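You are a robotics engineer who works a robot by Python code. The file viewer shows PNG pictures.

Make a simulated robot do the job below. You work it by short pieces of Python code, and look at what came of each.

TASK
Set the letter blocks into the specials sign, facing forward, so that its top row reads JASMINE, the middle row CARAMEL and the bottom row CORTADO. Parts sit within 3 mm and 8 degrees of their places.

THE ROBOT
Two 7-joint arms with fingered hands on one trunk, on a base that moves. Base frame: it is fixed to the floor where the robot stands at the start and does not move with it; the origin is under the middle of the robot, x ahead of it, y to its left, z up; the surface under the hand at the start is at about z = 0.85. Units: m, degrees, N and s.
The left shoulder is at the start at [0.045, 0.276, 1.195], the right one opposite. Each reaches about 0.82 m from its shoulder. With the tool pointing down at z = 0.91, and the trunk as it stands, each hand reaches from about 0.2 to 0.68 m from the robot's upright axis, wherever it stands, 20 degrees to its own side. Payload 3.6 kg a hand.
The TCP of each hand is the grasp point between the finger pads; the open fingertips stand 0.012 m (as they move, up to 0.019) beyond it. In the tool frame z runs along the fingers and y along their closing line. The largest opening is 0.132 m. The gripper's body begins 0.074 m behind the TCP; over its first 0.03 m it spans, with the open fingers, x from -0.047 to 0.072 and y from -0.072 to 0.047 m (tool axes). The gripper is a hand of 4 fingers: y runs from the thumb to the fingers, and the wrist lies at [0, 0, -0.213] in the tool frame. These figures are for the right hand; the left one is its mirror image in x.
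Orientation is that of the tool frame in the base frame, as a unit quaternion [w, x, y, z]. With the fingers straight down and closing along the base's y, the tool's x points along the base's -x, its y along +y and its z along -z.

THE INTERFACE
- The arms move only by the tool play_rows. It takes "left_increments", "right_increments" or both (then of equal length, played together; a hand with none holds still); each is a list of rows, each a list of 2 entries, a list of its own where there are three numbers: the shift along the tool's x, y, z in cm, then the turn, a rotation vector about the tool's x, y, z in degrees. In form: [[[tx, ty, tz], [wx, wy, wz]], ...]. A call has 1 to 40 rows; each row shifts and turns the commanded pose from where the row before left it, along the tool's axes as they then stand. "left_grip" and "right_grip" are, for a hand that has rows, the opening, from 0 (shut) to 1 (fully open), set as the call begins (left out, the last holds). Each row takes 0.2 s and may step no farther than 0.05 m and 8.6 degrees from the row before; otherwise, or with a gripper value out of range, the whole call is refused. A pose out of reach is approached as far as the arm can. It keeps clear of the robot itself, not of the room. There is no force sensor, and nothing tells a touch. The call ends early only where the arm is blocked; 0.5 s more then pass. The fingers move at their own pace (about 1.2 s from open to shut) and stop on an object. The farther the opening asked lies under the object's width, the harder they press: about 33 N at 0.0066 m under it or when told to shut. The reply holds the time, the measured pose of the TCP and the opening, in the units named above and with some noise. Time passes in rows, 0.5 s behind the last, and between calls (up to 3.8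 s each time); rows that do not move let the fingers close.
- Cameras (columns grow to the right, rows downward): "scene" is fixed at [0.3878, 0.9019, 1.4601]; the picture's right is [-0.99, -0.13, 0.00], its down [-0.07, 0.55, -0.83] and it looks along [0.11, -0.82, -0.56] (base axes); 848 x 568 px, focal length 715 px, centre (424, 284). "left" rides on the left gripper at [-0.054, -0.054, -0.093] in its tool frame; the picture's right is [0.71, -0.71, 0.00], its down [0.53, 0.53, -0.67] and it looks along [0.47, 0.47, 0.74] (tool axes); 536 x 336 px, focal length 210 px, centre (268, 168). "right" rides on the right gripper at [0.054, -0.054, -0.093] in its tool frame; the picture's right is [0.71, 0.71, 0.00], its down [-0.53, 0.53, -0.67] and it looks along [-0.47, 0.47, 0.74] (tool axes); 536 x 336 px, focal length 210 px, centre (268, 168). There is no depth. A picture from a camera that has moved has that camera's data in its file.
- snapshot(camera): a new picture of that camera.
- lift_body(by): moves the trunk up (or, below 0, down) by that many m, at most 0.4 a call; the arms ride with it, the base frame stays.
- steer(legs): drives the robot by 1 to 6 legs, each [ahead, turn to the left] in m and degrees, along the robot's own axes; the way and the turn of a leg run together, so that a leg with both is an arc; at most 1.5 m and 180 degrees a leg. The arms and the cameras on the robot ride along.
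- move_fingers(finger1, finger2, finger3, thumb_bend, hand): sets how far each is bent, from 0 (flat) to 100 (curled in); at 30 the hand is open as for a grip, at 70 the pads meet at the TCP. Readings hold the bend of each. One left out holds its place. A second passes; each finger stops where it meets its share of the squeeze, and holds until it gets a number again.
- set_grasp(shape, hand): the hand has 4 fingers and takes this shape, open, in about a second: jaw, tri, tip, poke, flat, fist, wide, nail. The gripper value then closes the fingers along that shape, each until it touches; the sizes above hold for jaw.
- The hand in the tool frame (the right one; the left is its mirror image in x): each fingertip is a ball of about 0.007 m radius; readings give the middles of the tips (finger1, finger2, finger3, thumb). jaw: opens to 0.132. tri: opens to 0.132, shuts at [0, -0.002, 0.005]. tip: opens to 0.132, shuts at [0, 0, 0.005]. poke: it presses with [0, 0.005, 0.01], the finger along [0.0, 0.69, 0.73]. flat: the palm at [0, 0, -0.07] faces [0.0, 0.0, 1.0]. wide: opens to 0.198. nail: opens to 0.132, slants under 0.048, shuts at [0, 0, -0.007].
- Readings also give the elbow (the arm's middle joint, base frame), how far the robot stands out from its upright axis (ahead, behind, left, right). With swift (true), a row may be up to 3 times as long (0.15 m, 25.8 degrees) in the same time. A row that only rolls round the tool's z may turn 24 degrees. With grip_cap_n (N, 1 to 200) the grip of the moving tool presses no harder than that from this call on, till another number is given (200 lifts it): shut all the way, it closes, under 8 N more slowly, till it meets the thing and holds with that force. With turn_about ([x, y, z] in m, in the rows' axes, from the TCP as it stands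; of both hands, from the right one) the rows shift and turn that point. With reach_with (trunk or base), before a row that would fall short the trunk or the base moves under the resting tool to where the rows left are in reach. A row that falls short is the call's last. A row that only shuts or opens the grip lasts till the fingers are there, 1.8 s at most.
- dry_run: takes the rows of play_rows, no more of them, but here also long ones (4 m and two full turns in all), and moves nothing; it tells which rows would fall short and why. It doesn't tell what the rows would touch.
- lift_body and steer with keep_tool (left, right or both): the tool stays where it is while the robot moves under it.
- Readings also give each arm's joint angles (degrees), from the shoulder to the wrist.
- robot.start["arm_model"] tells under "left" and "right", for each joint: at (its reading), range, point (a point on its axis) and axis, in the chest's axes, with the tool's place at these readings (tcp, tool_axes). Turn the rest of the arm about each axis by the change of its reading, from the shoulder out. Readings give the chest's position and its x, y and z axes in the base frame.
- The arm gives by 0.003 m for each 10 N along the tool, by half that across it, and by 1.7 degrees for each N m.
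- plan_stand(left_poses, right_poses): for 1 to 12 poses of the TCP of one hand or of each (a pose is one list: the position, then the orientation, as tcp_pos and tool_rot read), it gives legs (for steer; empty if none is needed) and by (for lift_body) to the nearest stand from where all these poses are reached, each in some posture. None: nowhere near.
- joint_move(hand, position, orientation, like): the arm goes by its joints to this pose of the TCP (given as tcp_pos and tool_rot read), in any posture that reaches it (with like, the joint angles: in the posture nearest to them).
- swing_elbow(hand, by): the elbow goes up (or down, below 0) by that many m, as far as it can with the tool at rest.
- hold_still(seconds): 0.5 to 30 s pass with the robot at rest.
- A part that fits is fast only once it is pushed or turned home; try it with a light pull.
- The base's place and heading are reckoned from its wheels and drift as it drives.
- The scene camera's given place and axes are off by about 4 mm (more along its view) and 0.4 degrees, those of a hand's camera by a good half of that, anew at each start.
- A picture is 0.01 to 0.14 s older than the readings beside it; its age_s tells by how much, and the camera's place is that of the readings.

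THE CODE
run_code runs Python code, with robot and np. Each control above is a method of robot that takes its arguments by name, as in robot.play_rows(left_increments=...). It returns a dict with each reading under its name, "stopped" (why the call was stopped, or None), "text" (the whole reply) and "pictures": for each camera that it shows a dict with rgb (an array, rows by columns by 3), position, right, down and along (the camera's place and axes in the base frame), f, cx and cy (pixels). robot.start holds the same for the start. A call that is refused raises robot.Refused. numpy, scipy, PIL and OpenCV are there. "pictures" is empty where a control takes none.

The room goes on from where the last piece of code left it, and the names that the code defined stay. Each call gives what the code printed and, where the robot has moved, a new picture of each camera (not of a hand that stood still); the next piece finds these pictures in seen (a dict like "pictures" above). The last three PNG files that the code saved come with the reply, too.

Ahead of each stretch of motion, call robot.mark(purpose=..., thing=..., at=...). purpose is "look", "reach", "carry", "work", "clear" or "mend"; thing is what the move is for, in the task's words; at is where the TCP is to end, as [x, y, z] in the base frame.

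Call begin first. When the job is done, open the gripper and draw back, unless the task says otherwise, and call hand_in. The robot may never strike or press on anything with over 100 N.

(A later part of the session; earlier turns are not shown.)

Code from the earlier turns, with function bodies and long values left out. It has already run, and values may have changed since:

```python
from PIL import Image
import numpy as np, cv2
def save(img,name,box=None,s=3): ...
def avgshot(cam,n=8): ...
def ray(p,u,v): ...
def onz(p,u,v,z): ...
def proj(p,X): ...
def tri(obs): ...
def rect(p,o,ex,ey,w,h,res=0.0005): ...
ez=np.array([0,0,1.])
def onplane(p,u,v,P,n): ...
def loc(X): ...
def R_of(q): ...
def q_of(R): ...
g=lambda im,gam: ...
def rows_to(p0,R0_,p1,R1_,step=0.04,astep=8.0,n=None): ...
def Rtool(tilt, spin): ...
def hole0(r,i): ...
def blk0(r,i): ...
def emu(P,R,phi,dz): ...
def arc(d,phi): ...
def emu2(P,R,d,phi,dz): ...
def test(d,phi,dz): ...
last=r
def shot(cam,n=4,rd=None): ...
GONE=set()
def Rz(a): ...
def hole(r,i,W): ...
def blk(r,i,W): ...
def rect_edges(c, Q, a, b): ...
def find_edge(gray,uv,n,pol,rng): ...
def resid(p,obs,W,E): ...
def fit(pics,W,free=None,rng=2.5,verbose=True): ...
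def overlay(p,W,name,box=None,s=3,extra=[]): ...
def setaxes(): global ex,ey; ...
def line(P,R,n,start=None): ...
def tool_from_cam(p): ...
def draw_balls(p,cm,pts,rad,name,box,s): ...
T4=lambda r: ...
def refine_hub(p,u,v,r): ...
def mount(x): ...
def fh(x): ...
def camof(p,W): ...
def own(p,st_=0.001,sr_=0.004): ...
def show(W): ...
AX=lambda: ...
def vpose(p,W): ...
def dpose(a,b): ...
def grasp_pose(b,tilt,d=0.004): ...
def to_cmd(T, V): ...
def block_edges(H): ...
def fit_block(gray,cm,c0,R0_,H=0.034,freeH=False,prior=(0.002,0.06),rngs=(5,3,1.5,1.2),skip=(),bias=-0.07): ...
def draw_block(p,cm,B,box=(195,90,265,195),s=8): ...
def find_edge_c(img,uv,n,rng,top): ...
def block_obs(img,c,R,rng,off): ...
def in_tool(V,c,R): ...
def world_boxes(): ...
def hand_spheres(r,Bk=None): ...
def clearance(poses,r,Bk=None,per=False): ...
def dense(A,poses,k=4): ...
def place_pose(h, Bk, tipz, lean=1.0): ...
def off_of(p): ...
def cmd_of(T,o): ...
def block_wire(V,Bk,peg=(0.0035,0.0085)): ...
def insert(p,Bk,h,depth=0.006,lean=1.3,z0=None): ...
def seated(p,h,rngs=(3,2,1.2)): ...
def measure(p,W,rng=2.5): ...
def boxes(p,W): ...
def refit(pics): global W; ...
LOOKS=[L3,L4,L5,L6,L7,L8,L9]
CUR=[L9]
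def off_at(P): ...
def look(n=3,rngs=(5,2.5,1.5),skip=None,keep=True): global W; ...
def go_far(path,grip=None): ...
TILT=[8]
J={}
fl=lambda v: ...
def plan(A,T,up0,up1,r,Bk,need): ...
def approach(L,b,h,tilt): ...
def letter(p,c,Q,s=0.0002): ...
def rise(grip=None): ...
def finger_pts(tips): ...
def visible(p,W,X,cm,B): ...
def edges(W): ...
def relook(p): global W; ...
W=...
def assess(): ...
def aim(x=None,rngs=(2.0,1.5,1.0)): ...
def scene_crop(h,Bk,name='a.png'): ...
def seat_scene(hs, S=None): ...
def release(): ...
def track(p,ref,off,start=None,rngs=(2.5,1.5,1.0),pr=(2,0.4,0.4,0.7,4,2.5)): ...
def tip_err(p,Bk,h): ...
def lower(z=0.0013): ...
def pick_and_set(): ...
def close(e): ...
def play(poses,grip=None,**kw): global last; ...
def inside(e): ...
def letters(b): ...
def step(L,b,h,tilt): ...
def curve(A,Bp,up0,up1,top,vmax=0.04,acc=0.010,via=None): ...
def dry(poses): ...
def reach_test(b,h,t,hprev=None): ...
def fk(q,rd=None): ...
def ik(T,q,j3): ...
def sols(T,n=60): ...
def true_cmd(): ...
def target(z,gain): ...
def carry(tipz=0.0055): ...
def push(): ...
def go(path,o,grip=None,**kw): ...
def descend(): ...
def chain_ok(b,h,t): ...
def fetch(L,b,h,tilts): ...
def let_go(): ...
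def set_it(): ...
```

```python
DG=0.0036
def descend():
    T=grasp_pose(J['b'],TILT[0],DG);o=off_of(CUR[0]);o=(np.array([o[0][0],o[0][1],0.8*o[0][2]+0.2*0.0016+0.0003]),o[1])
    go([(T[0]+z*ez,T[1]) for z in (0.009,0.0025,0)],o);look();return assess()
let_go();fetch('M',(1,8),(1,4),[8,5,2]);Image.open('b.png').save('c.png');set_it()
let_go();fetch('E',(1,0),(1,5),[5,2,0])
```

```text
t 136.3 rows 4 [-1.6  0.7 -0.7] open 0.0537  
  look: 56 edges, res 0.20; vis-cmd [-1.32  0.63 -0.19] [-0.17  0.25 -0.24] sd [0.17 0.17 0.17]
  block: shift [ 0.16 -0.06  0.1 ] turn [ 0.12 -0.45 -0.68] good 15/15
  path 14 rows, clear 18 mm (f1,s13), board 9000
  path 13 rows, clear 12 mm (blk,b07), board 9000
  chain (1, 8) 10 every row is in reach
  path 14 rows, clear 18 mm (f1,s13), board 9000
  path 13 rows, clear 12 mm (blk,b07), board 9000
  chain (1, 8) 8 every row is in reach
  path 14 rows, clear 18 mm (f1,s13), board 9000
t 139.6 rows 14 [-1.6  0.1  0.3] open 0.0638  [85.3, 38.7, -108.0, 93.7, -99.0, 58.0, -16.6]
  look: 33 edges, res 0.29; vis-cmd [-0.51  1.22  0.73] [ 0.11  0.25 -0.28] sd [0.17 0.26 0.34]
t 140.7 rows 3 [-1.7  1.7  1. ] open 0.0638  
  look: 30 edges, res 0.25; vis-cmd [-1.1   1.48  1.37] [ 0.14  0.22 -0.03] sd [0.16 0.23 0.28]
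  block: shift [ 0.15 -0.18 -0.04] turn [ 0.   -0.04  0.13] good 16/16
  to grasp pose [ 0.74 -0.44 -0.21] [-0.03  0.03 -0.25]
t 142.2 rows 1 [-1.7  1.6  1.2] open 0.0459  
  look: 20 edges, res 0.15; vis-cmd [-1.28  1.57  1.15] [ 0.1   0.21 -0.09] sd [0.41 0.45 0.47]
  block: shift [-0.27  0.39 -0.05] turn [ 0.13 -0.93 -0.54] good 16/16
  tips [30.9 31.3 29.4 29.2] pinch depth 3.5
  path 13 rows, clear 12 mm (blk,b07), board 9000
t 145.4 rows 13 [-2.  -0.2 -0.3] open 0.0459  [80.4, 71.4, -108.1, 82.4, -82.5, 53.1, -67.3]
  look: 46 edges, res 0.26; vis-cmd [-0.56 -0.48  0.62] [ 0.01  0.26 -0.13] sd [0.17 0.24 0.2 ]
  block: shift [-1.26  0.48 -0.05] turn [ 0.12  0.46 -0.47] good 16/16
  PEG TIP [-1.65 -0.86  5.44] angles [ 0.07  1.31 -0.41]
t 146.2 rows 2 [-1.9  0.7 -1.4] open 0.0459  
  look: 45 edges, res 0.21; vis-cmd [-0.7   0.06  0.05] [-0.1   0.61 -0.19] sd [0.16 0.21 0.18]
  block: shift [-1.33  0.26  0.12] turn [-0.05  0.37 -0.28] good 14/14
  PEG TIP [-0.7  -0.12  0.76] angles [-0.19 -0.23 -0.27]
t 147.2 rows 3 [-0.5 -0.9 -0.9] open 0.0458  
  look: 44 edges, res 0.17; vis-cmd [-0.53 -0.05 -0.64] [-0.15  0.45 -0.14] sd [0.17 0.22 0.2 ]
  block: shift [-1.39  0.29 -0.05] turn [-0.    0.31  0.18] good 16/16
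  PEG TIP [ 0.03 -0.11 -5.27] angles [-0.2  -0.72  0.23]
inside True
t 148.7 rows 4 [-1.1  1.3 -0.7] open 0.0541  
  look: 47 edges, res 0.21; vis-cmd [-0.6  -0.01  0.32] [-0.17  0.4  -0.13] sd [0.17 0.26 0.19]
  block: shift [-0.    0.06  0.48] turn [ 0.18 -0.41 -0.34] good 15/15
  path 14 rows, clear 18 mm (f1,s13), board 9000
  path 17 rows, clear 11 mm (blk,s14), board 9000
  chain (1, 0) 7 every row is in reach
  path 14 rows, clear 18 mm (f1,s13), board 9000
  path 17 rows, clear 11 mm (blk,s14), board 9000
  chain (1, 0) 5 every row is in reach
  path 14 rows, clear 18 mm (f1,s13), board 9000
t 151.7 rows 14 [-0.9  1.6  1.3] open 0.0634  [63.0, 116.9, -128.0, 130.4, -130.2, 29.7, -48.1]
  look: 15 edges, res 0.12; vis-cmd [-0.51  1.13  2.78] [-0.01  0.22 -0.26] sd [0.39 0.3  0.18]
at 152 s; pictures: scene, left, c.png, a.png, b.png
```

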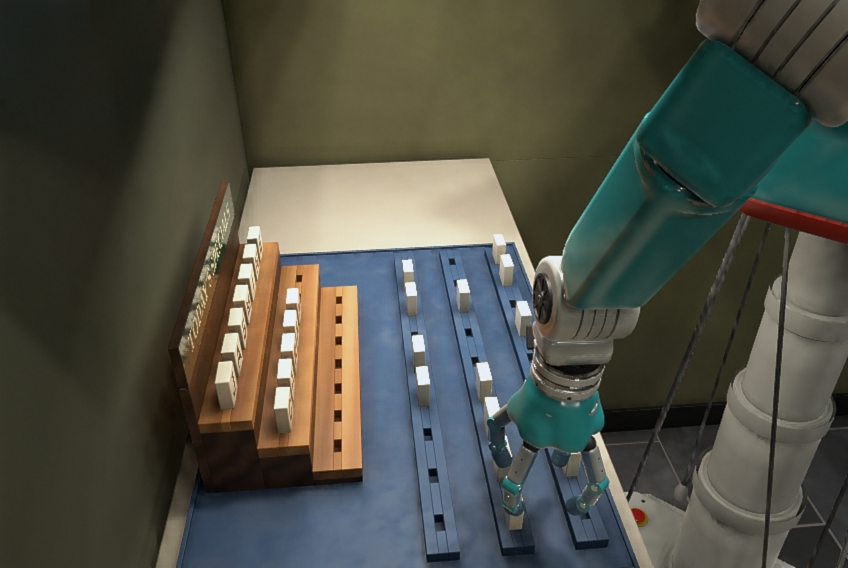

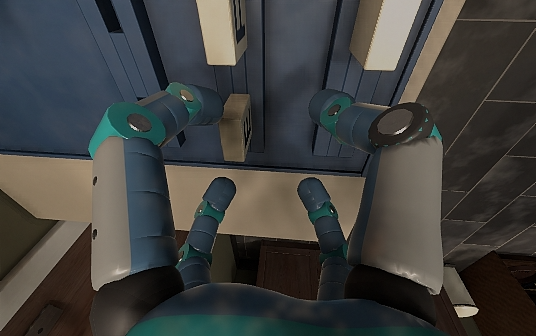

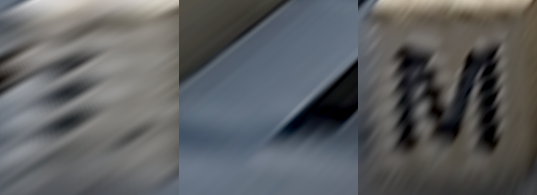

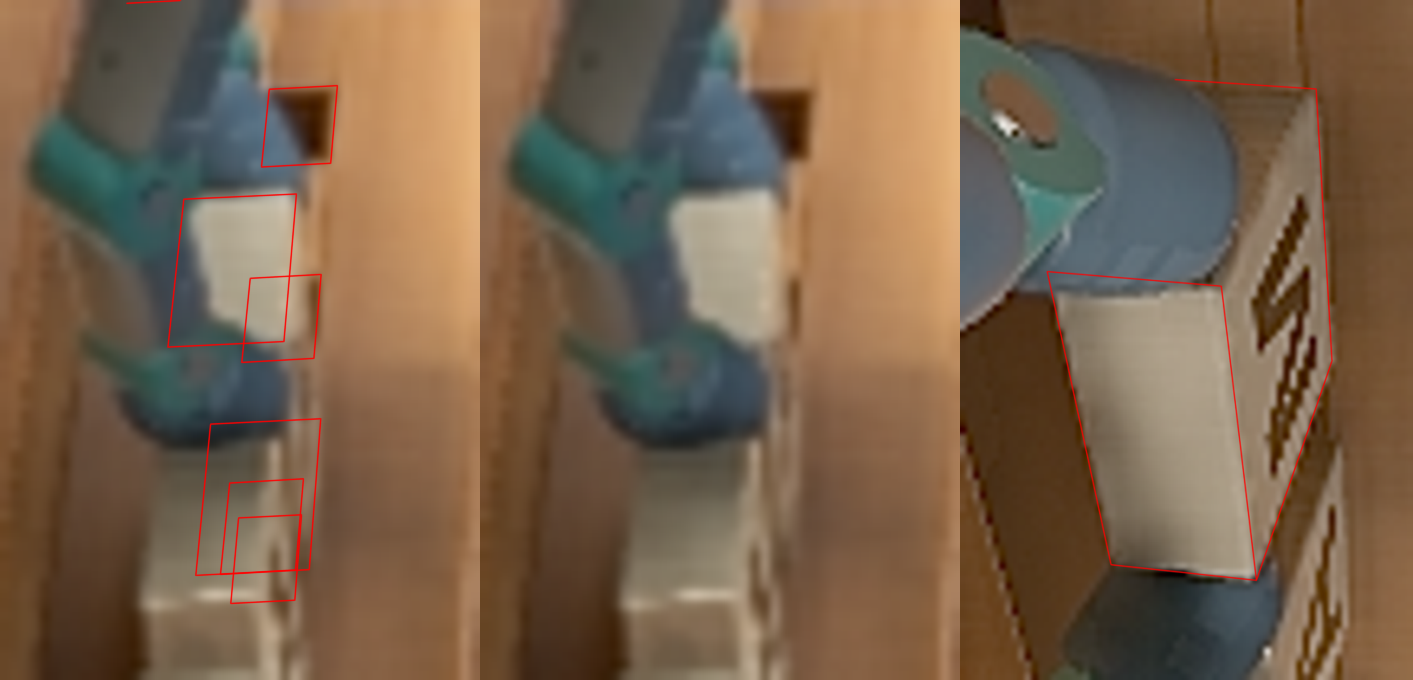

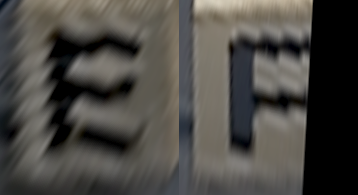

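```python
set_it()
let_go();fetch('L',(1,6),(1,6),[8,5,2]);set_it()
```

```text
t 152.6 rows 3 [-1.   0.7  2.5] open 0.0634  
  look: 19 edges, res 0.15; vis-cmd [-0.42  0.98  2.45] [ 0.01  0.13 -0.42] sd [0.32 0.24 0.14]
  block: shift [ 0.28 -0.03 -0.02] turn [ 0.01 -0.05  0.03] good 16/16
  to grasp pose [0.2  0.13 0.37] [-0.02  0.09  0.16]
t 153.9 rows 1 [-1.1  0.7  2.7] open 0.0437  
  look: 11 edges, res 0.25; vis-cmd [-0.66  0.94  2.67] [-0.08  0.02 -0.4 ] sd [0.35 0.31 0.22]
  block: shift [-0.95  0.1  -0.11] turn [ 0.21 -1.04 -1.18] good 16/16
  tips [30.1 31.3 21.7 25.3] pinch depth 3.6
  path 17 rows, clear 11 mm (blk,s14), board 9000
t 157.9 rows 17 [-1.7  2.7  1.6] open 0.0468  [73.4, 65.0, -93.2, 73.6, -83.7, 63.0, -69.9]
  look: 62 edges, res 0.19; vis-cmd [-1.93  2.08  0.99] [-0.07  0.56  0.  ] sd [0.14 0.15 0.14]
  block: shift [-1.4  -0.01  0.02] turn [-0.11 -0.71 -0.46] good 16/16
  PEG TIP [-2.15  1.77  5.88] angles [-0.18  0.49 -0.3 ]
t 158.7 rows 2 [-2.   1.1 -0.1] open 0.0454  
  look: 61 edges, res 0.24; vis-cmd [-2.38  1.26  0.94] [-0.12  0.58  0.02] sd [0.14 0.14 0.15]
  block: shift [-1.43 -0.22 -0.3 ] turn [-0.01 -1.19 -0.81] good 16/16
  PEG TIP [-0.41 -0.68  0.94] angles [-0.13 -0.97 -0.63]
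t 159.8 rows 3 [-1.1  0.9  0.9] open 0.0466  
  look: 57 edges, res 0.22; vis-cmd [-1.66  0.39  0.92] [-0.06  0.58  0.03] sd [0.13 0.14 0.14]
  block: shift [-1.4   0.22  0.09] turn [ 0.22 -0.7  -0.29] good 16/16
  PEG TIP [ 0.22 -0.45 -4.07] angles [ 0.16 -0.47 -0.1 ]
inside True
t 161.4 rows 4 [-1.2 -0.3  0.6] open 0.0537  
  look: 61 edges, res 0.20; vis-cmd [-1.58 -0.06  0.68] [-0.13  0.55  0.03] sd [0.15 0.17 0.16]
  block: shift [ 0.46 -0.17  0.31] turn [ 0.03 -0.46 -0.61] good 13/13
  path 11 rows, clear 18 mm (f1,s14), board 9000
  path 12 rows, clear 13 mm (blk,s15), board 9000
  chain (1, 6) 10 every row is in reach
  path 11 rows, clear 18 mm (f1,s14), board 9000
  path 12 rows, clear 13 mm (blk,s15), board 9000
  chain (1, 6) 8 every row is in reach
  path 11 rows, clear 18 mm (f1,s14), board 9000
t 163.9 rows 11 [-1.3  0.4  2.1] open 0.064  [74.7, 59.2, -102.1, 117.1, -115.1, 63.2, -11.3]
  look: 42 edges, res 0.24; vis-cmd [-1.69  0.51  2.6 ] [-0.13  0.34 -0.15] sd [0.14 0.13 0.12]
t 164.9 rows 3 [-2.   1.   0.8] open 0.064  
  look: 36 edges, res 0.26; vis-cmd [-1.96  1.63  1.71] [-0.17  0.3  -0.2 ] sd [0.11 0.11 0.11]
  block: shift [ 0.08  0.01 -0.  ] turn [ 0.   -0.02 -0.04] good 15/15
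  to grasp pose [ 0.34 -1.11  0.99] [0.04 0.04 0.04]
t 165.3 rows 1 [-2.1  0.8  0.3] open 0.064  
  look: 38 edges, res 0.22; vis-cmd [-1.83  1.29  1.75] [-0.19  0.26 -0.28] sd [0.12 0.1  0.1 ]
  block: shift [ 0.05  0.05 -0.02] turn [ 0.01 -0.03  0.04] good 16/16
  to grasp pose [-0.16  0.38 -0.07] [0.02 0.05 0.09]
t 166.6 rows 1 [-2.   0.7  0.4] open 0.043  
  look: 28 edges, res 0.12; vis-cmd [-1.87  1.24  1.84] [-0.19  0.21 -0.29] sd [0.15 0.1  0.12]
  block: shift [-1.48 -0.23 -0.17] turn [-0.02 -1.59 -0.51] good 15/15
  tips [30.1 30.5 19.8 24. ] pinch depth 3.3
  path 12 rows, clear 13 mm (blk,s15), board 9000
t 169.6 rows 12 [-3.2  1.1  0.5] open 0.0454  [74.7, 57.1, -93.4, 67.5, -86.5, 63.0, -66.6]
  look: 54 edges, res 0.14; vis-cmd [-1.76  0.65  1.13] [0.15 0.14 0.  ] sd [0.29 0.32 0.18]
  block: shift [-2.22 -0.4  -0.37] turn [ 0.07 -4.33 -0.67] good 16/16
  PEG TIP [1.17 0.07 5.51] angles [ 0.25 -3.07 -0.63]
t 170.9 rows 4 [-0.8  2.   0.2] open 0.0452  
  look: 53 edges, res 0.21; vis-cmd [-1.62  0.94 -0.03] [0.25 0.19 0.01] sd [0.27 0.28 0.2 ]
  block: shift [-2.39 -0.46 -0.38] turn [ 0.04 -4.25 -0.39] good 16/16
  PEG TIP [ 0.16  0.32 -5.9 ] angles [ 0.31 -1.97 -0.33]
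inside True
at 171 s; pictures: scene, left, b.png, a.png
```

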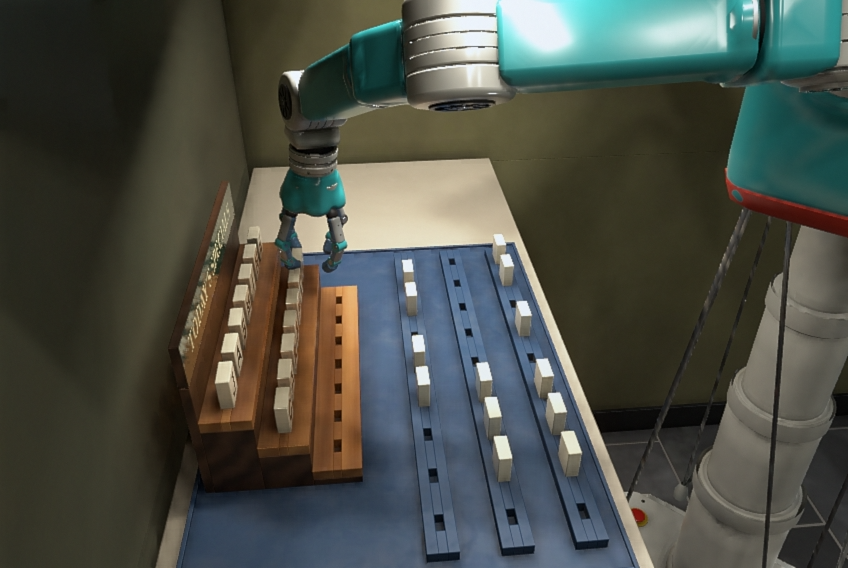

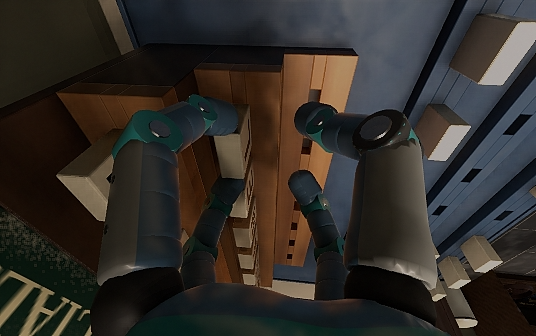

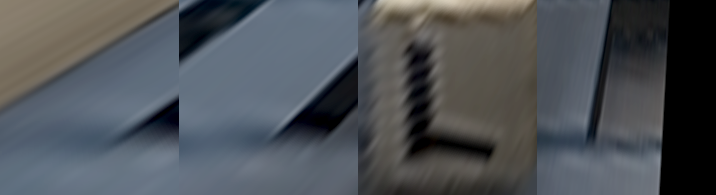

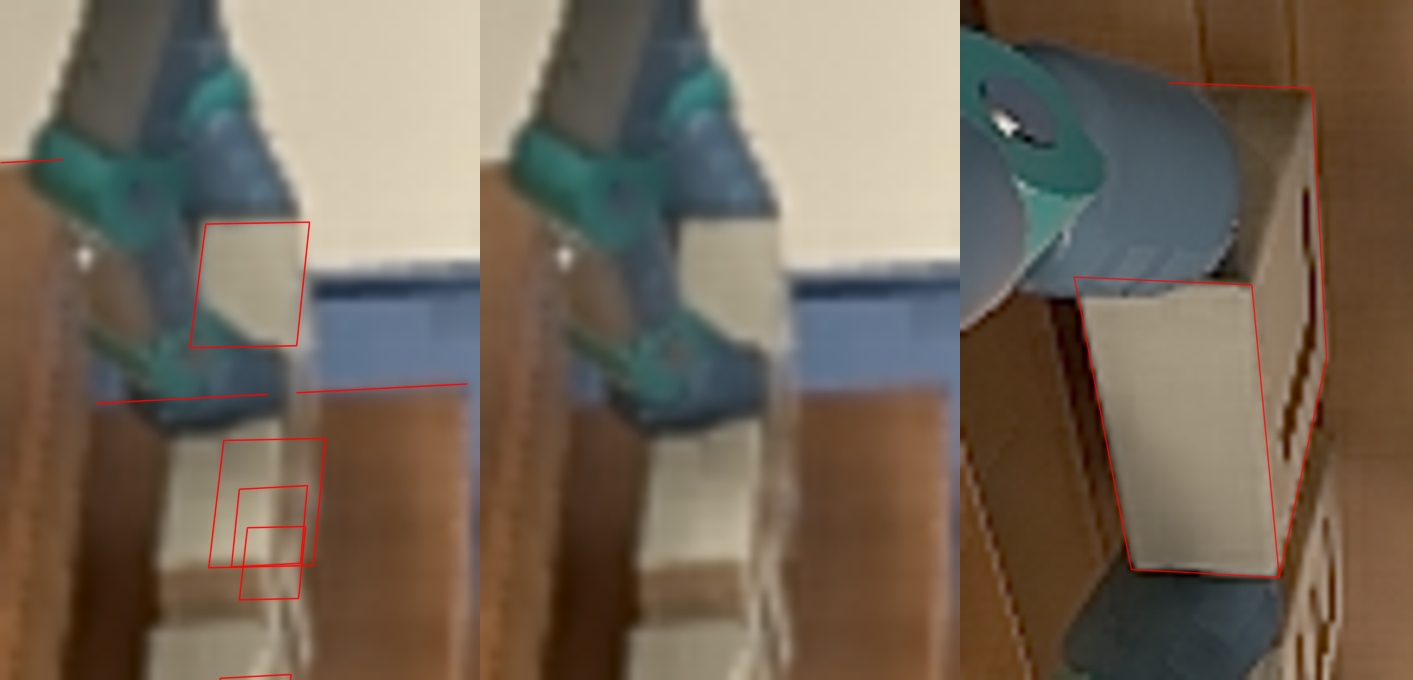

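```python
def end_obs(p,rng=2):
    cm=camof(p,W);E=edges(W);out=[];q=dict(p);q['tcp'],q['R']=vpose(p,W);B=boxes(p,W)
    for r in range(3):
        for j in (0,1):
            k=('e',r,6,j);m,hv,o=E[k];X=m+np.linspace(-.6,.6,7)[:,None]*hv;uv=proj(cm,X)
            if o@(cm['position']-m)<=0 or uv.min()<4 or not visible(q,W,X,cm,B).all(): continue
            d=uv[-1]-uv[0];n=np.array([-d[1],d[0]])/np.linalg.norm(d)
            if (proj(cm,m+o*0.001)-uv[3])@n<0: n=-n
            f=find_edge(p['gray'],uv,n,-1,rng)
            if f and f[1]>8: out.append((k,uv[3]+n*f[0],n,-1,np.linalg.norm(d),f[1]))
    return out
for p in LOOKS:
    o=end_obs(p)
    if o: print([(a[0][1:],round(float(v),2),int(a[5])) for a,v in zip(o,resid(p,o,W,edges(W)))])
let_go();fetch('C',(0,6),(0,0),[8,5,2]);set_it()
```

```text
[((0, 6, 0), -0.02, 99), ((0, 6, 1), -0.11, 81)]
[((0, 6, 0), -0.1, 104)]
[((0, 6, 0), -0.04, 100)]
[((1, 6, 0), 0.3, 86), ((1, 6, 1), 0.37, 75)]
[((1, 6, 0), 0.15, 85), ((1, 6, 1), 0.14, 80)]
[((1, 6, 0), 0.28, 84), ((1, 6, 1), 0.27, 80)]
[((0, 6, 0), -0.07, 96), ((0, 6, 1), 0.05, 90), ((1, 6, 0), 0.15, 76), ((1, 6, 1), 0.14, 62), ((2, 6, 0), 0.2, 34), ((2, 6, 1), 0.72, 9)]
[((0, 6, 0), 0.14, 86), ((0, 6, 1), 0.14, 86), ((1, 6, 0), 0.26, 69), ((1, 6, 1), 0.26, 58), ((2, 6, 0), 0.41, 30), ((2, 6, 1), 0.95, 10)]
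[((0, 6, 0), 0.07, 100), ((0, 6, 1), 0.13, 85), ((1, 6, 0), 0.17, 71), ((1, 6, 1), 0.11, 61), ((2, 6, 0), 0.19, 34), ((2, 6, 1), 0.61, 11)]
[((0, 6, 1), 0.1, 90)]
[((0, 6, 0), -0.05, 106), ((0, 6, 1), -0.03, 89)]
[((0, 6, 0), 0.11, 109), ((0, 6, 1), 0.12, 91)]
[((0, 6, 0), -0.03, 95), ((0, 6, 1), 0.1, 78), ((1, 6, 0), 0.21, 21), ((1, 6, 1), 0.22, 20), ((2, 6, 0), 0.06, 26), ((2, 6, 1), 0.04, 20)]
[((0, 6, 0), 0.16, 77), ((0, 6, 1), 0.23, 63), ((1, 6, 0), 0.64, 14), ((1, 6, 1), 0.36, 17), ((2, 6, 0), 0.29, 24), ((2, 6, 1), 0.3, 20)]
t 172.5 rows 4 [-2.3  0.6  1.3] open 0.0526  
  look: 57 edges, res 0.18; vis-cmd [-0.77  0.92  0.6 ] [0.25 0.16 0.04] sd [0.25 0.29 0.18]
  block: shift [ 0.02 -0.06  0.18] turn [ 0.   -0.48  0.73] good 15/15
  path 9 rows, clear 16 mm (f1,s15), board 9000
  path 13 rows, clear 11 mm (blk,rack0), board 9000
  chain (0, 6) 10 every row is in reach
  path 9 rows, clear 16 mm (f1,s15), board 9000
  path 13 rows, clear 11 mm (blk,rack0), board 9000
  chain (0, 6) 8 every row is in reach
  path 9 rows, clear 16 mm (f1,s15), board 9000
t 174.6 rows 9 [-3.  -0.2  0.8] open 0.0628  [71.4, 61.4, -98.6, 103.9, -108.8, 59.5, -28.2]
  look: 40 edges, res 0.23; vis-cmd [-1.48  0.81  1.22] [ 0.    0.7  -0.16] sd [0.13 0.21 0.11]
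t 175.5 rows 3 [-1.9  1.4  1.2] open 0.0628  
  look: 38 edges, res 0.26; vis-cmd [-2.13  1.63  0.99] [ 0.09  0.47 -0.3 ] sd [0.11 0.18 0.09]
  block: shift [ 0.14  0.12 -0.02] turn [-0.01 -0.04  0.17] good 15/15
  to grasp pose [ 0.79 -0.7   0.59] [-0.09  0.24  0.14]
t 176.7 rows 1 [-1.8  1.3  1.7] open 0.0438  
  look: 28 edges, res 0.22; vis-cmd [-2.07  1.45  1.45] [ 0.05  0.45 -0.29] sd [0.12 0.19 0.1 ]
  block: shift [-1.17  0.31  0.16] turn [-0.14 -0.93 -1.16] good 15/15
  tips [30.4 30.4 27.2 28.1] pinch depth 3.8
  path 13 rows, clear 11 mm (blk,rack0), board 9000
t 179.7 rows 13 [-2.8  0.2  1.4] open 0.0457  [58.6, 95.8, -100.8, 101.2, -94.9, 40.8, -71.2]
  look: 24 edges, res 0.27; vis-cmd [-1.68  0.89  1.44] [ 0.06  0.46 -0.1 ] sd [0.19 0.32 0.14]
  block: shift [-1.81 -0.44 -0.43] turn [-0.11 -1.61 -0.12] good 14/15
  PEG TIP [-1.31 -0.65  5.35] angles [-0.17 -0.57 -0.06]
t 180.6 rows 2 [-2.  -0.3  0.7] open 0.0457  
  look: 24 edges, res 0.26; vis-cmd [-1.03  0.45  0.42] [ 0.11  0.49 -0.04] sd [0.17 0.3  0.12]
  block: shift [-1.81 -0.15 -0.43] turn [-0.05 -1.85 -0.25] good 15/16
  PEG TIP [ 0.52 -0.21  0.28] angles [-0.05 -0.78 -0.13]
t 181.7 rows 3 [-1.5  2.1  0.3] open 0.0451  
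  look: 23 edges, res 0.20; vis-cmd [-0.95  1.48  0.15] [ 0.13  0.46 -0.07] sd [0.15 0.27 0.1 ]
  block: shift [-1.81 -0.41 -0.47] turn [-0.07 -1.64 -0.  ] good 14/15
  PEG TIP [ 0.13  0.69 -8.8 ] angles [-0.06 -0.61  0.08]
inside True
at 182 s; pictures: scene, left, b.png, a.png
```

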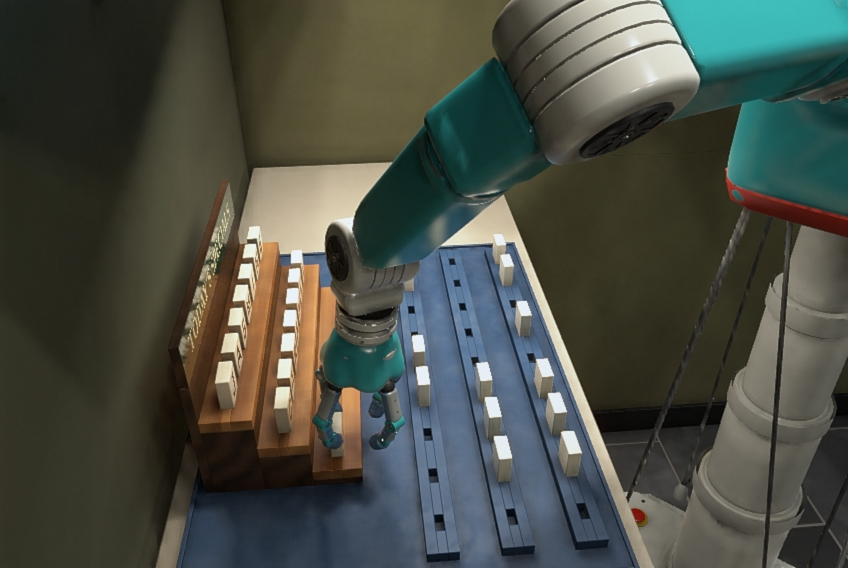

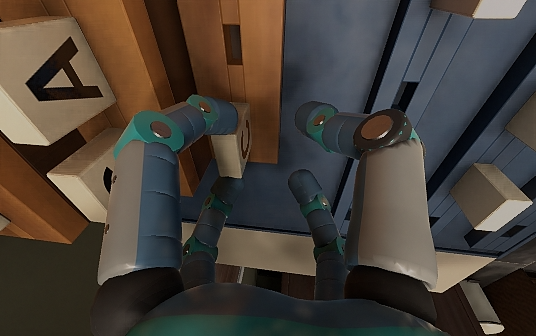

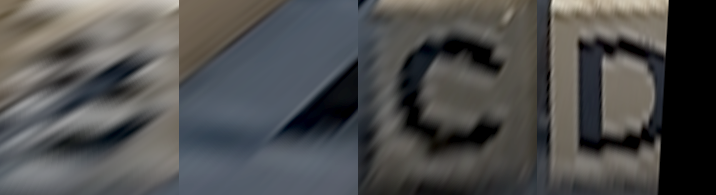

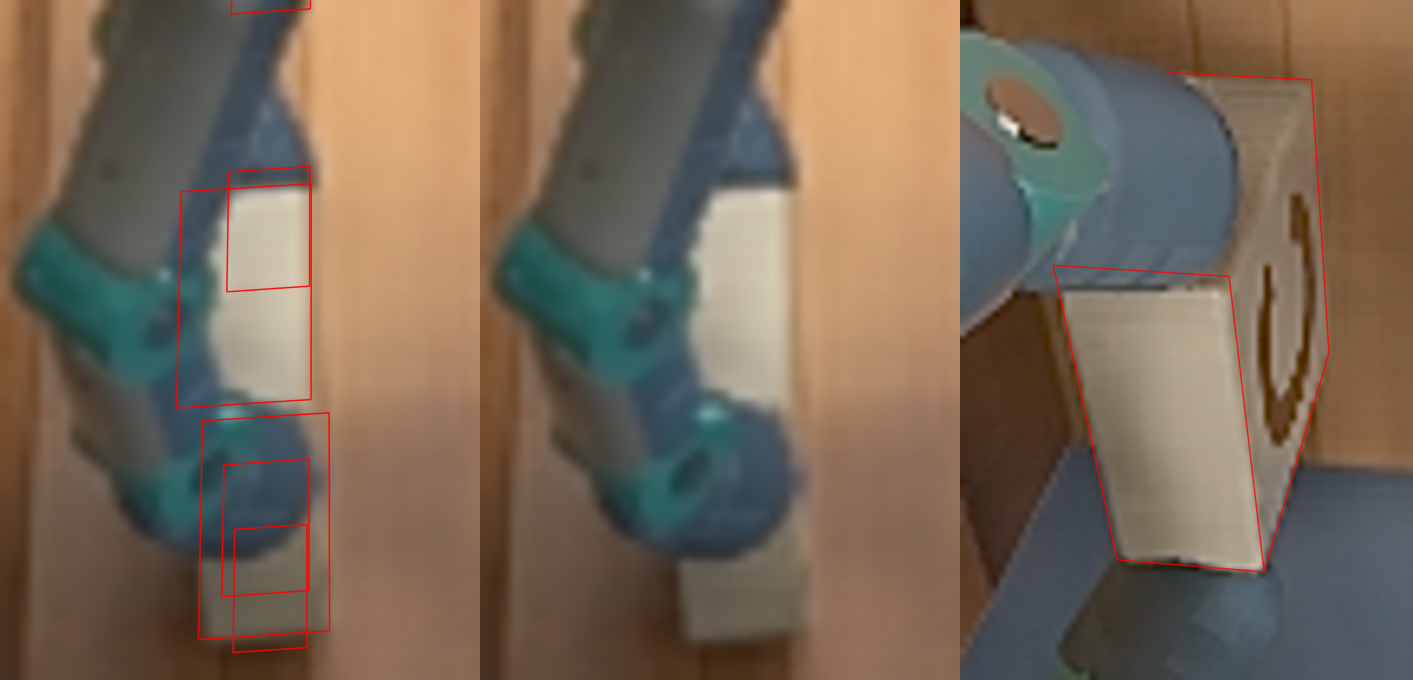

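```python
_measure=measure
def measure(p,W_,rng=2.5):
    global W
    o=_measure(p,W_,rng)
    if p['cam']=='left':
        keep=W;W=W_
        try: o+=[a for a in end_obs(p,rng) if a[0][1]==0]
        finally: W=keep
    return o
def lower(z=0.0018):
    T=target(z,0.75);go([(T[0]+0.001*ez,T[1]),T],off_of(CUR[0]));return aim()
let_go();fetch('O',(2,1),(0,1),[3,1,-1])
```

```text
t 183.2 rows 4 [-2.1  1.9 -0.1] open 0.0532  
  look: 24 edges, res 0.22; vis-cmd [-1.51  0.92  0.55] [ 0.06  0.37 -0.09] sd [0.28 0.34 0.22]
  block: shift [0.23 0.18 0.87] turn [ 0.22 -0.57  0.65] good 15/15
  path 11 rows, clear 13 mm (f2,b21), board 9000
  path 13 rows, clear 14 mm (blk,b11), board 9000
  chain (2, 1) 5 every row is in reach
  path 11 rows, clear 14 mm (f2,b21), board 9000
  path 13 rows, clear 14 mm (blk,b11), board 9000
  chain (2, 1) 3 every row is in reach
  path 11 rows, clear 14 mm (f2,b21), board 9000
t 186.7 rows 11 [-1.5  0.3  1.6] open 0.0631  [74.1, 107.6, -143.1, 143.8, -152.1, 41.3, -18.8]
  look: 23 edges, res 0.31; vis-cmd [0.56 2.08 2.17] [-0.02  0.28 -0.1 ] sd [0.15 0.25 0.25]
at 187 s; pictures: scene, left, b.png
```

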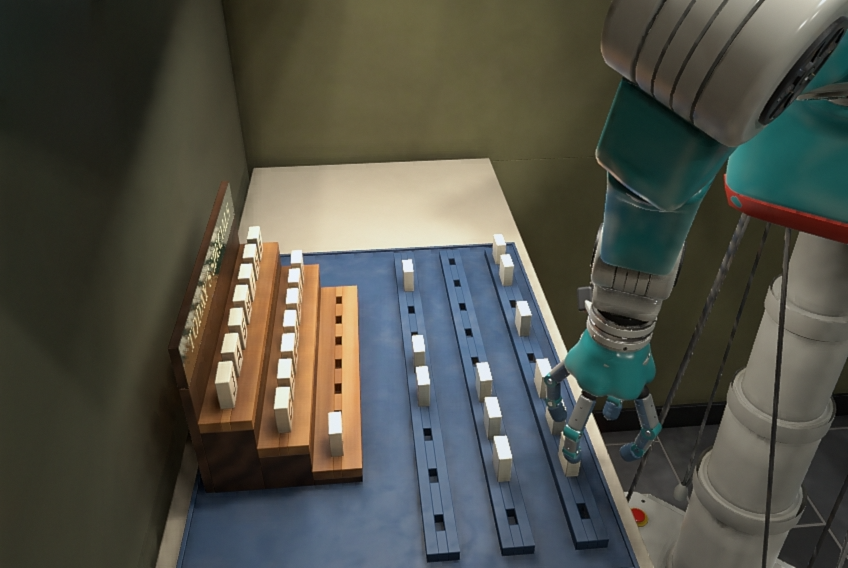

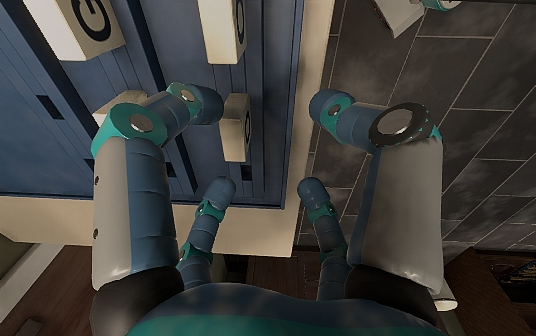

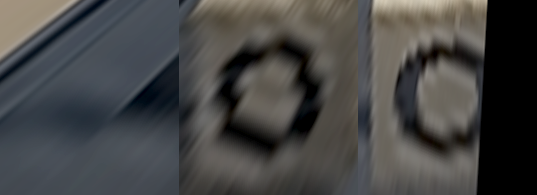

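```python
def descend_to(t):
    TILT[0]=t;G,R=grasp_pose(J['b'],t,DG);o=off_of(CUR[0])
    go(line(G+0.0025*ez,R,3,CUR[0]['V'])+[(G,R)],o);look();e=assess();print(last['left_joint angles'])
    Bk=dict(zip('cR',in_tool((G,R),blk(*J['b'],W),AX())));GONE.add(J['b'])
    try: p2=plan(CUR[0]['V'],place_pose(J['h'],Bk,0.0055,-1),0.012,0.004,0.03,Bk,0.011)
    finally: GONE.discard(J['b'])
    q=np.array(last['left_joint angles']);print(dry([cmd_of(a,off_of(CUR[0])) for a in p2]))
    print('elbow along the lift',[round(ik(a,q,q[2])[3]) for a in p2[:7]])
    return e
e=descend_to(0.5)
```

```text
t 187.7 rows 4 [-1.2  0.9  2.1] open 0.0631  
  look: 27 edges, res 0.15; vis-cmd [-0.97  1.81  2.36] [-0.18  0.47 -0.04] sd [0.11 0.18 0.22]
  block: shift [ 0.13  0.07 -0.01] turn [-0.   -0.02 -0.12] good 16/16
  to grasp pose [ 1.66  0.34 -0.2 ] [ 0.16 -0.19 -0.06]
[68.1, 104.2, -137.9, 141.0, -149.8, 38.4, -18.7]
  path 13 rows, clear 13 mm (blk,s00), board 9000
every row is in reach
elbow along the lift [142, 144, 144, 141, 135, 128, 120]
at 188 s; pictures: scene, left
```

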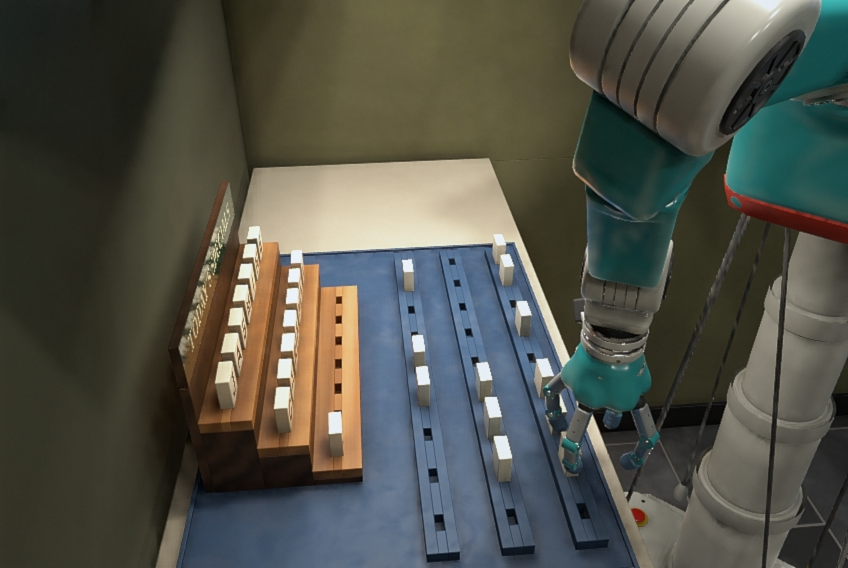

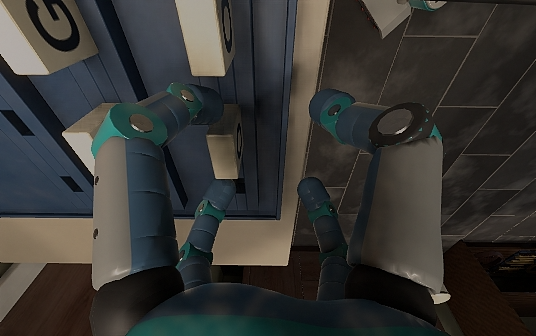

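```python
def finish(e):
    close(e)
    assert J['B1']['good']>=9 and abs(J['B1']['x'][2])<1
    e=carry(0.005)
    assert J['B2']['good']>=9 and abs(e[0])<5 and abs(e[1])<5
    if max(abs(e[0]),abs(e[1]))>1.2: e=lower()
    assert max(abs(e[0]),abs(e[1]))<=1.3
    e=push();scene_crop(J['h'],J['B2']);print('inside',inside(e))
finish(e)
```

```text
t 189.0 rows 1 [-1.1  0.5  2.5] open 0.0461  
  look: 19 edges, res 0.28; vis-cmd [-0.91  1.23  2.85] [-0.2   0.42  0.03] sd [0.14 0.18 0.3 ]
  block: shift [-1.38 -0.19 -0.  ] turn [-0.13 -1.97  0.07] good 14/15
  tips [30.8 31.3 27.9 29.2] pinch depth 3.0
  path 13 rows, clear 13 mm (blk,b11), board 9000
t 192.7 rows 13 [-0.9 -0.1  0.1] open 0.0453  [78.1, 87.5, -119.2, 93.4, -73.9, 44.7, -81.9]
  look: 35 edges, res 0.24; vis-cmd [-0.66  0.98  0.52] [-0.21  0.29 -0.24] sd [0.2  0.21 0.18]
  block: shift [-2.09 -0.31 -0.51] turn [ 0.12 -2.21  0.14] good 16/16
  PEG TIP [-0.28 -0.16  4.48] angles [-0.18 -0.32  0.03]
t 194.0 rows 4 [-1.2  0.3  0.5] open 0.0461  
  look: 33 edges, res 0.23; vis-cmd [-0.78  1.01  1.08] [-0.16  0.36 -0.23] sd [0.23 0.21 0.19]
  block: shift [-2.14  0.06 -0.21] turn [ 0.34 -2.67  0.2 ] good 15/16
  PEG TIP [ 0.05  0.57 -4.21] angles [ 0.09 -0.9   0.1 ]
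inside True
at 194 s; pictures: scene, left, a.png
```

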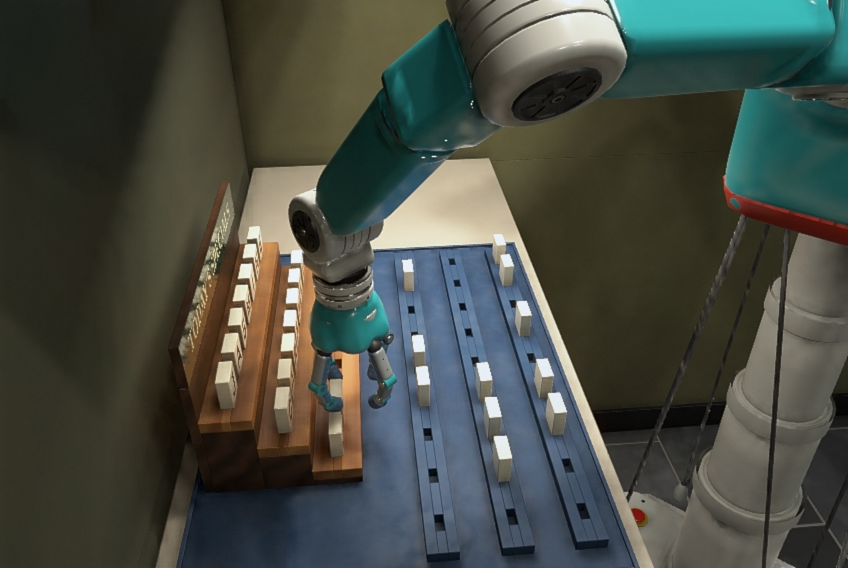

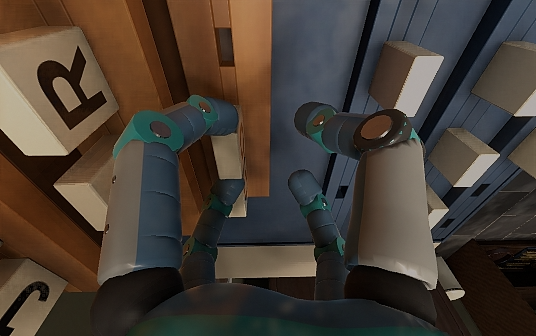

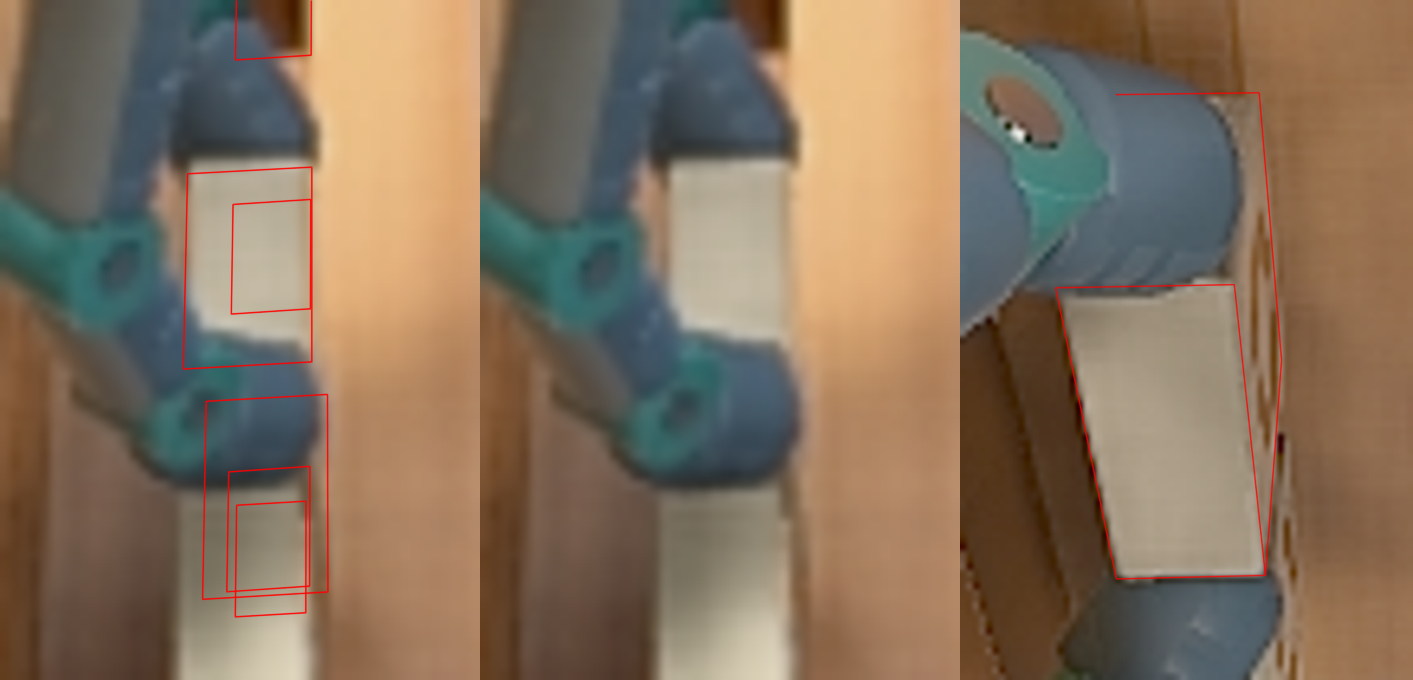

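```python
let_go();fetch('R',(2,5),(0,2),[6,3,0]);Image.open('b.png').save('c.png');set_it()
let_go();fetch('T',(2,7),(0,3),[8,5,2]);set_it()
```

```text
t 195.4 rows 4 [-2.3  0.7  0.6] open 0.0537  
  look: 40 edges, res 0.25; vis-cmd [-1.54  0.55  0.77] [-0.17  0.4  -0.27] sd [0.18 0.22 0.17]
  block: shift [-0.23 -0.06  0.41] turn [ 0.08 -0.57 -0.3 ] good 14/14
  path 12 rows, clear 11 mm (f3,b25), board 9000
  path 13 rows, clear 13 mm (blk,b04), board 9000
  chain (2, 5) 8 every row is in reach
  path 12 rows, clear 13 mm (f3,b25), board 9000
  path 13 rows, clear 13 mm (blk,b04), board 9000
  chain (2, 5) 6 every row is in reach
  path 12 rows, clear 13 mm (f3,b25), board 9000
t 198.2 rows 12 [-3.4  0.   1. ] open 0.0647  [77.3, 60.6, -113.1, 133.5, -125.7, 62.0, 6.5]
  look: 44 edges, res 0.25; vis-cmd [-2.42  1.19  1.67] [ 0.16  0.69 -0.08] sd [0.16 0.29 0.2 ]
t 199.3 rows 3 [-1.3  1.2  1.1] open 0.0647  
  look: 43 edges, res 0.27; vis-cmd [-1.46  1.6   1.78] [-0.01  0.67 -0.02] sd [0.13 0.21 0.18]
  block: shift [ 0.08 -0.17 -0.01] turn [-0.   -0.02  0.18] good 15/15
  to grasp pose [-0.89 -0.58  0.16] [ 0.17  0.02 -0.05]
t 200.8 rows 1 [-1.2  1.1  1.6] open 0.0443  
  look: 32 edges, res 0.21; vis-cmd [-1.13  0.99  2.04] [0.07 0.61 0.14] sd [0.29 0.34 0.21]
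  block: shift [-0.47  0.01 -0.16] turn [ 0.13 -0.07 -0.27] good 15/15
  tips [31.6 31.4 27.6 29.4] pinch depth 3.3
  path 13 rows, clear 13 mm (blk,b04), board 9000
t 203.7 rows 13 [0.1 1.4 0.6] open 0.0449  [78.0, 83.3, -117.2, 98.0, -90.8, 41.9, -62.4]
  look: 35 edges, res 0.26; vis-cmd [0.17 1.91 1.16] [-0.12  0.27 -0.21] sd [0.19 0.18 0.14]
  block: shift [-1.51 -0.05 -0.13] turn [-0.08 -1.74 -0.81] good 16/16
  PEG TIP [1.28 0.83 5.67] angles [-0.19 -1.73 -0.81]
t 204.5 rows 2 [-0.4  2.2  0.9] open 0.0448  
  look: 35 edges, res 0.23; vis-cmd [-0.75  1.99  1.22] [-0.12  0.24 -0.27] sd [0.19 0.18 0.13]
  block: shift [-1.52  0.12 -0.01] turn [ 0.19 -1.45 -0.26] good 16/16
  PEG TIP [-0.83  0.67  1.98] angles [ 0.07 -1.47 -0.3 ]
t 205.7 rows 3 [-2.5  1.6 -0.8] open 0.0447  
  look: 37 edges, res 0.21; vis-cmd [-1.5   1.77  0.64] [-0.07  0.25 -0.21] sd [0.17 0.14 0.12]
  block: shift [-1.58  0.07 -0.21] turn [ 0.16 -3.39 -0.43] good 16/16
  PEG TIP [ 0.41 -0.02 -5.41] angles [ 0.09 -3.41 -0.42]
inside True
t 207.2 rows 4 [-1.7  1.6 -1. ] open 0.0526  
  look: 41 edges, res 0.20; vis-cmd [-0.95  1.13  0.91] [-0.1   0.21 -0.21] sd [0.18 0.18 0.14]
  block: shift [-0.22 -0.03 -0.18] turn [ 0.09 -0.34 -0.07] good 14/15
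  path 14 rows, clear 9 mm (f3,b27), board 9000
  path 13 rows, clear 12 mm (blk,rack2), board 9000
  chain (2, 7) 10 every row is in reach
  path 14 rows, clear 11 mm (f3,b27), board 9000
  path 13 rows, clear 12 mm (blk,rack2), board 9000
  chain (2, 7) 8 every row is in reach
  path 14 rows, clear 11 mm (f3,b27), board 9000
t 210.5 rows 14 [-2.1 -0.7  1.1] open 0.064  [84.3, 41.9, -109.3, 114.8, -111.9, 61.5, 4.5]
  look: 47 edges, res 0.26; vis-cmd [-2.14  1.47  2.88] [-0.24  0.43 -0.  ] sd [0.09 0.19 0.18]
t 211.5 rows 3 [-2.7  1.1  3. ] open 0.064  
  look: 43 edges, res 0.24; vis-cmd [-1.9   1.23  2.74] [-0.35  0.45  0.07] sd [0.08 0.18 0.2 ]
  block: shift [ 0.06 -0.05  0.02] turn [-0.   -0.02  0.3 ] good 16/16
  to grasp pose [-0.18  0.18  0.2 ] [ 0.11 -0.02 -0.07]
t 212.8 rows 1 [-2.9  1.2  3.3] open 0.0463  
  look: 34 edges, res 0.25; vis-cmd [-1.99  1.41  2.96] [-0.43  0.46  0.01] sd [0.09 0.21 0.23]
  block: shift [-0.9   0.16  0.3 ] turn [-0.17 -0.24 -0.2 ] good 16/16
  tips [30.6 30.6 27.6 29.2] pinch depth 3.9
  path 13 rows, clear 12 mm (blk,rack2), board 9000
t 215.7 rows 13 [-2.7 -0.1 -0.7] open 0.0464  [80.3, 76.9, -117.3, 97.3, -94.1, 43.2, -54.4]
  look: 33 edges, res 0.35; vis-cmd [-1.82 -0.05  1.05] [ 0.12  0.28 -0.41] sd [0.22 0.26 0.2 ]
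  block: shift [-1.77 -0.05 -0.07] turn [-0.05 -2.84  0.1 ] good 16/16
  PEG TIP [ 0.11 -1.38  5.09] angles [ 0.1  -2.63 -0.11]
t 216.6 rows 2 [0.2 1.5 0.1] open 0.0457  
  look: 31 edges, res 0.22; vis-cmd [-1.87  1.2   1.12] [0.16 0.26 0.11] sd [0.23 0.25 0.2 ]
  block: shift [-2.   -0.06 -0.13] turn [ 0.15 -3.43 -0.44] good 15/16
  PEG TIP [0.23 1.32 1.84] angles [ 0.35 -2.72 -0.14]
Traceback (most recent call last):
  File "code60", line 3, in <module>
    let_go();fetch('T',(2,7),(0,3),[8,5,2]);set_it()
                                            ~~~~~~^^
  File "code50", line 24, in set_it
    e=pick_and_set();scene_crop(J['h'],J['B2']);print('inside',inside(e))
  File "code35", line 36, in pick_and_set
    assert max(abs(e[0]),abs(e[1]))<=1.3
           ^^^^^^^^^^^^^^^^^^^^^^^^^^^^^
AssertionError
at 217 s; pictures: scene, left, c.png, a.png, b.png
```

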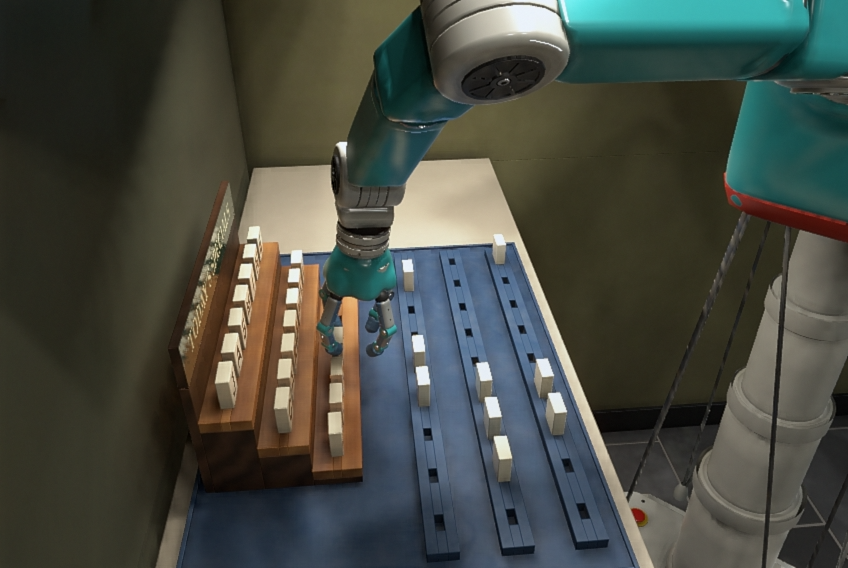

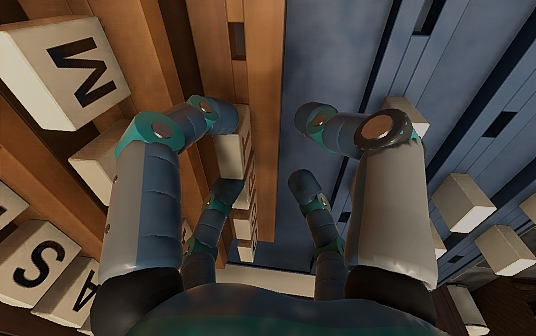

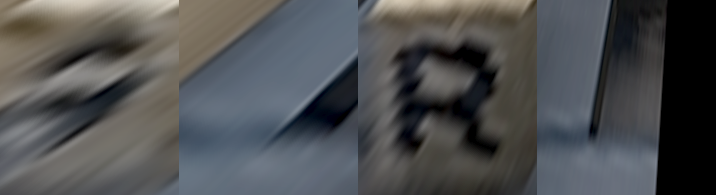

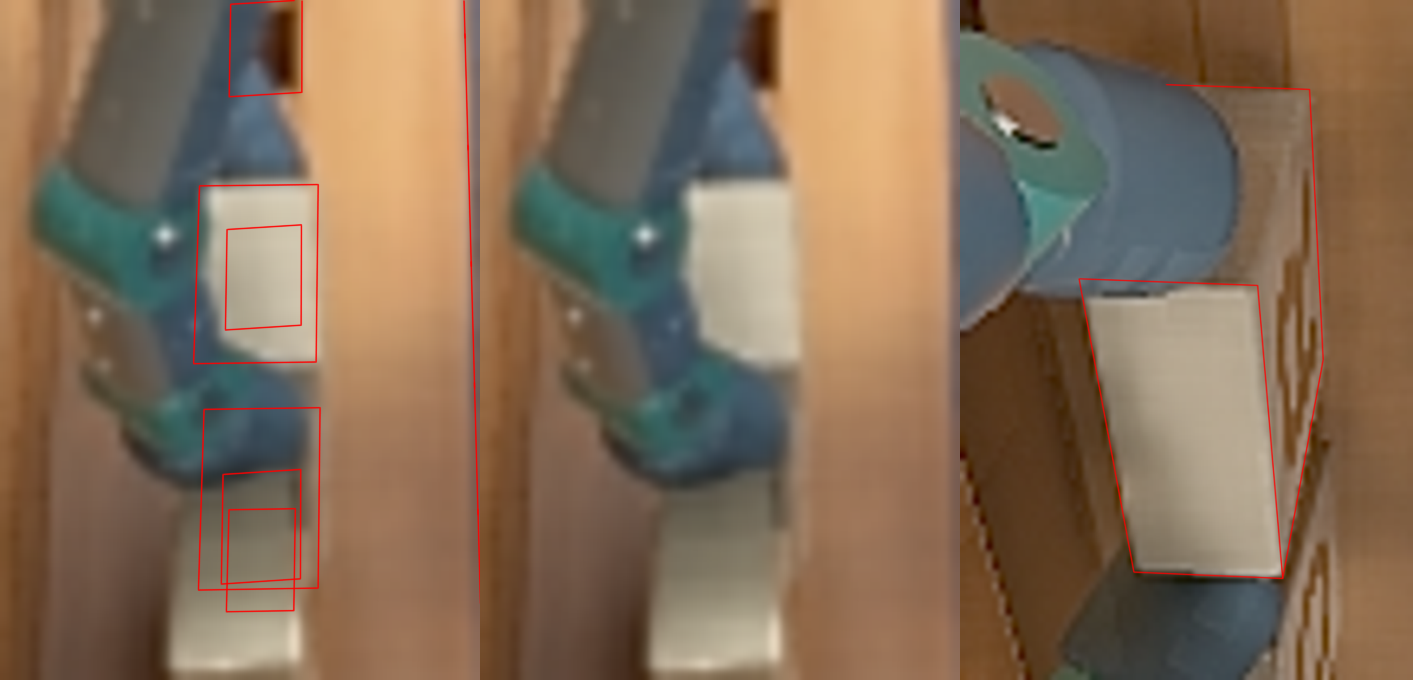

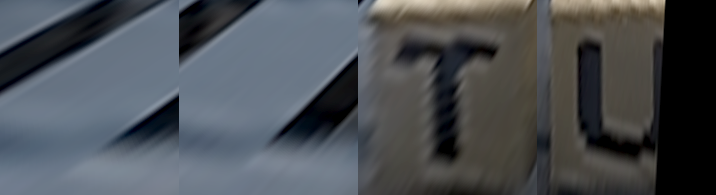

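```python
J['e']=J['e']*np.array([1,0.9,1])
e=push();scene_crop(J['h'],J['B2']);print('inside',inside(e))
```

```text
t 217.7 rows 3 [-2.6  0.5 -0.1] open 0.0465  
  look: 31 edges, res 0.12; vis-cmd [-1.63  0.97  0.3 ] [-0.16  0.18  0.15] sd [0.21 0.23 0.19]
  block: shift [-2.07  0.26  0.01] turn [ 0.07 -3.53 -0.95] good 16/16
  PEG TIP [ 0.38  0.08 -4.75] angles [-0.06 -2.28 -0.61]
inside True
at 218 s; pictures: scene, left, a.png
```

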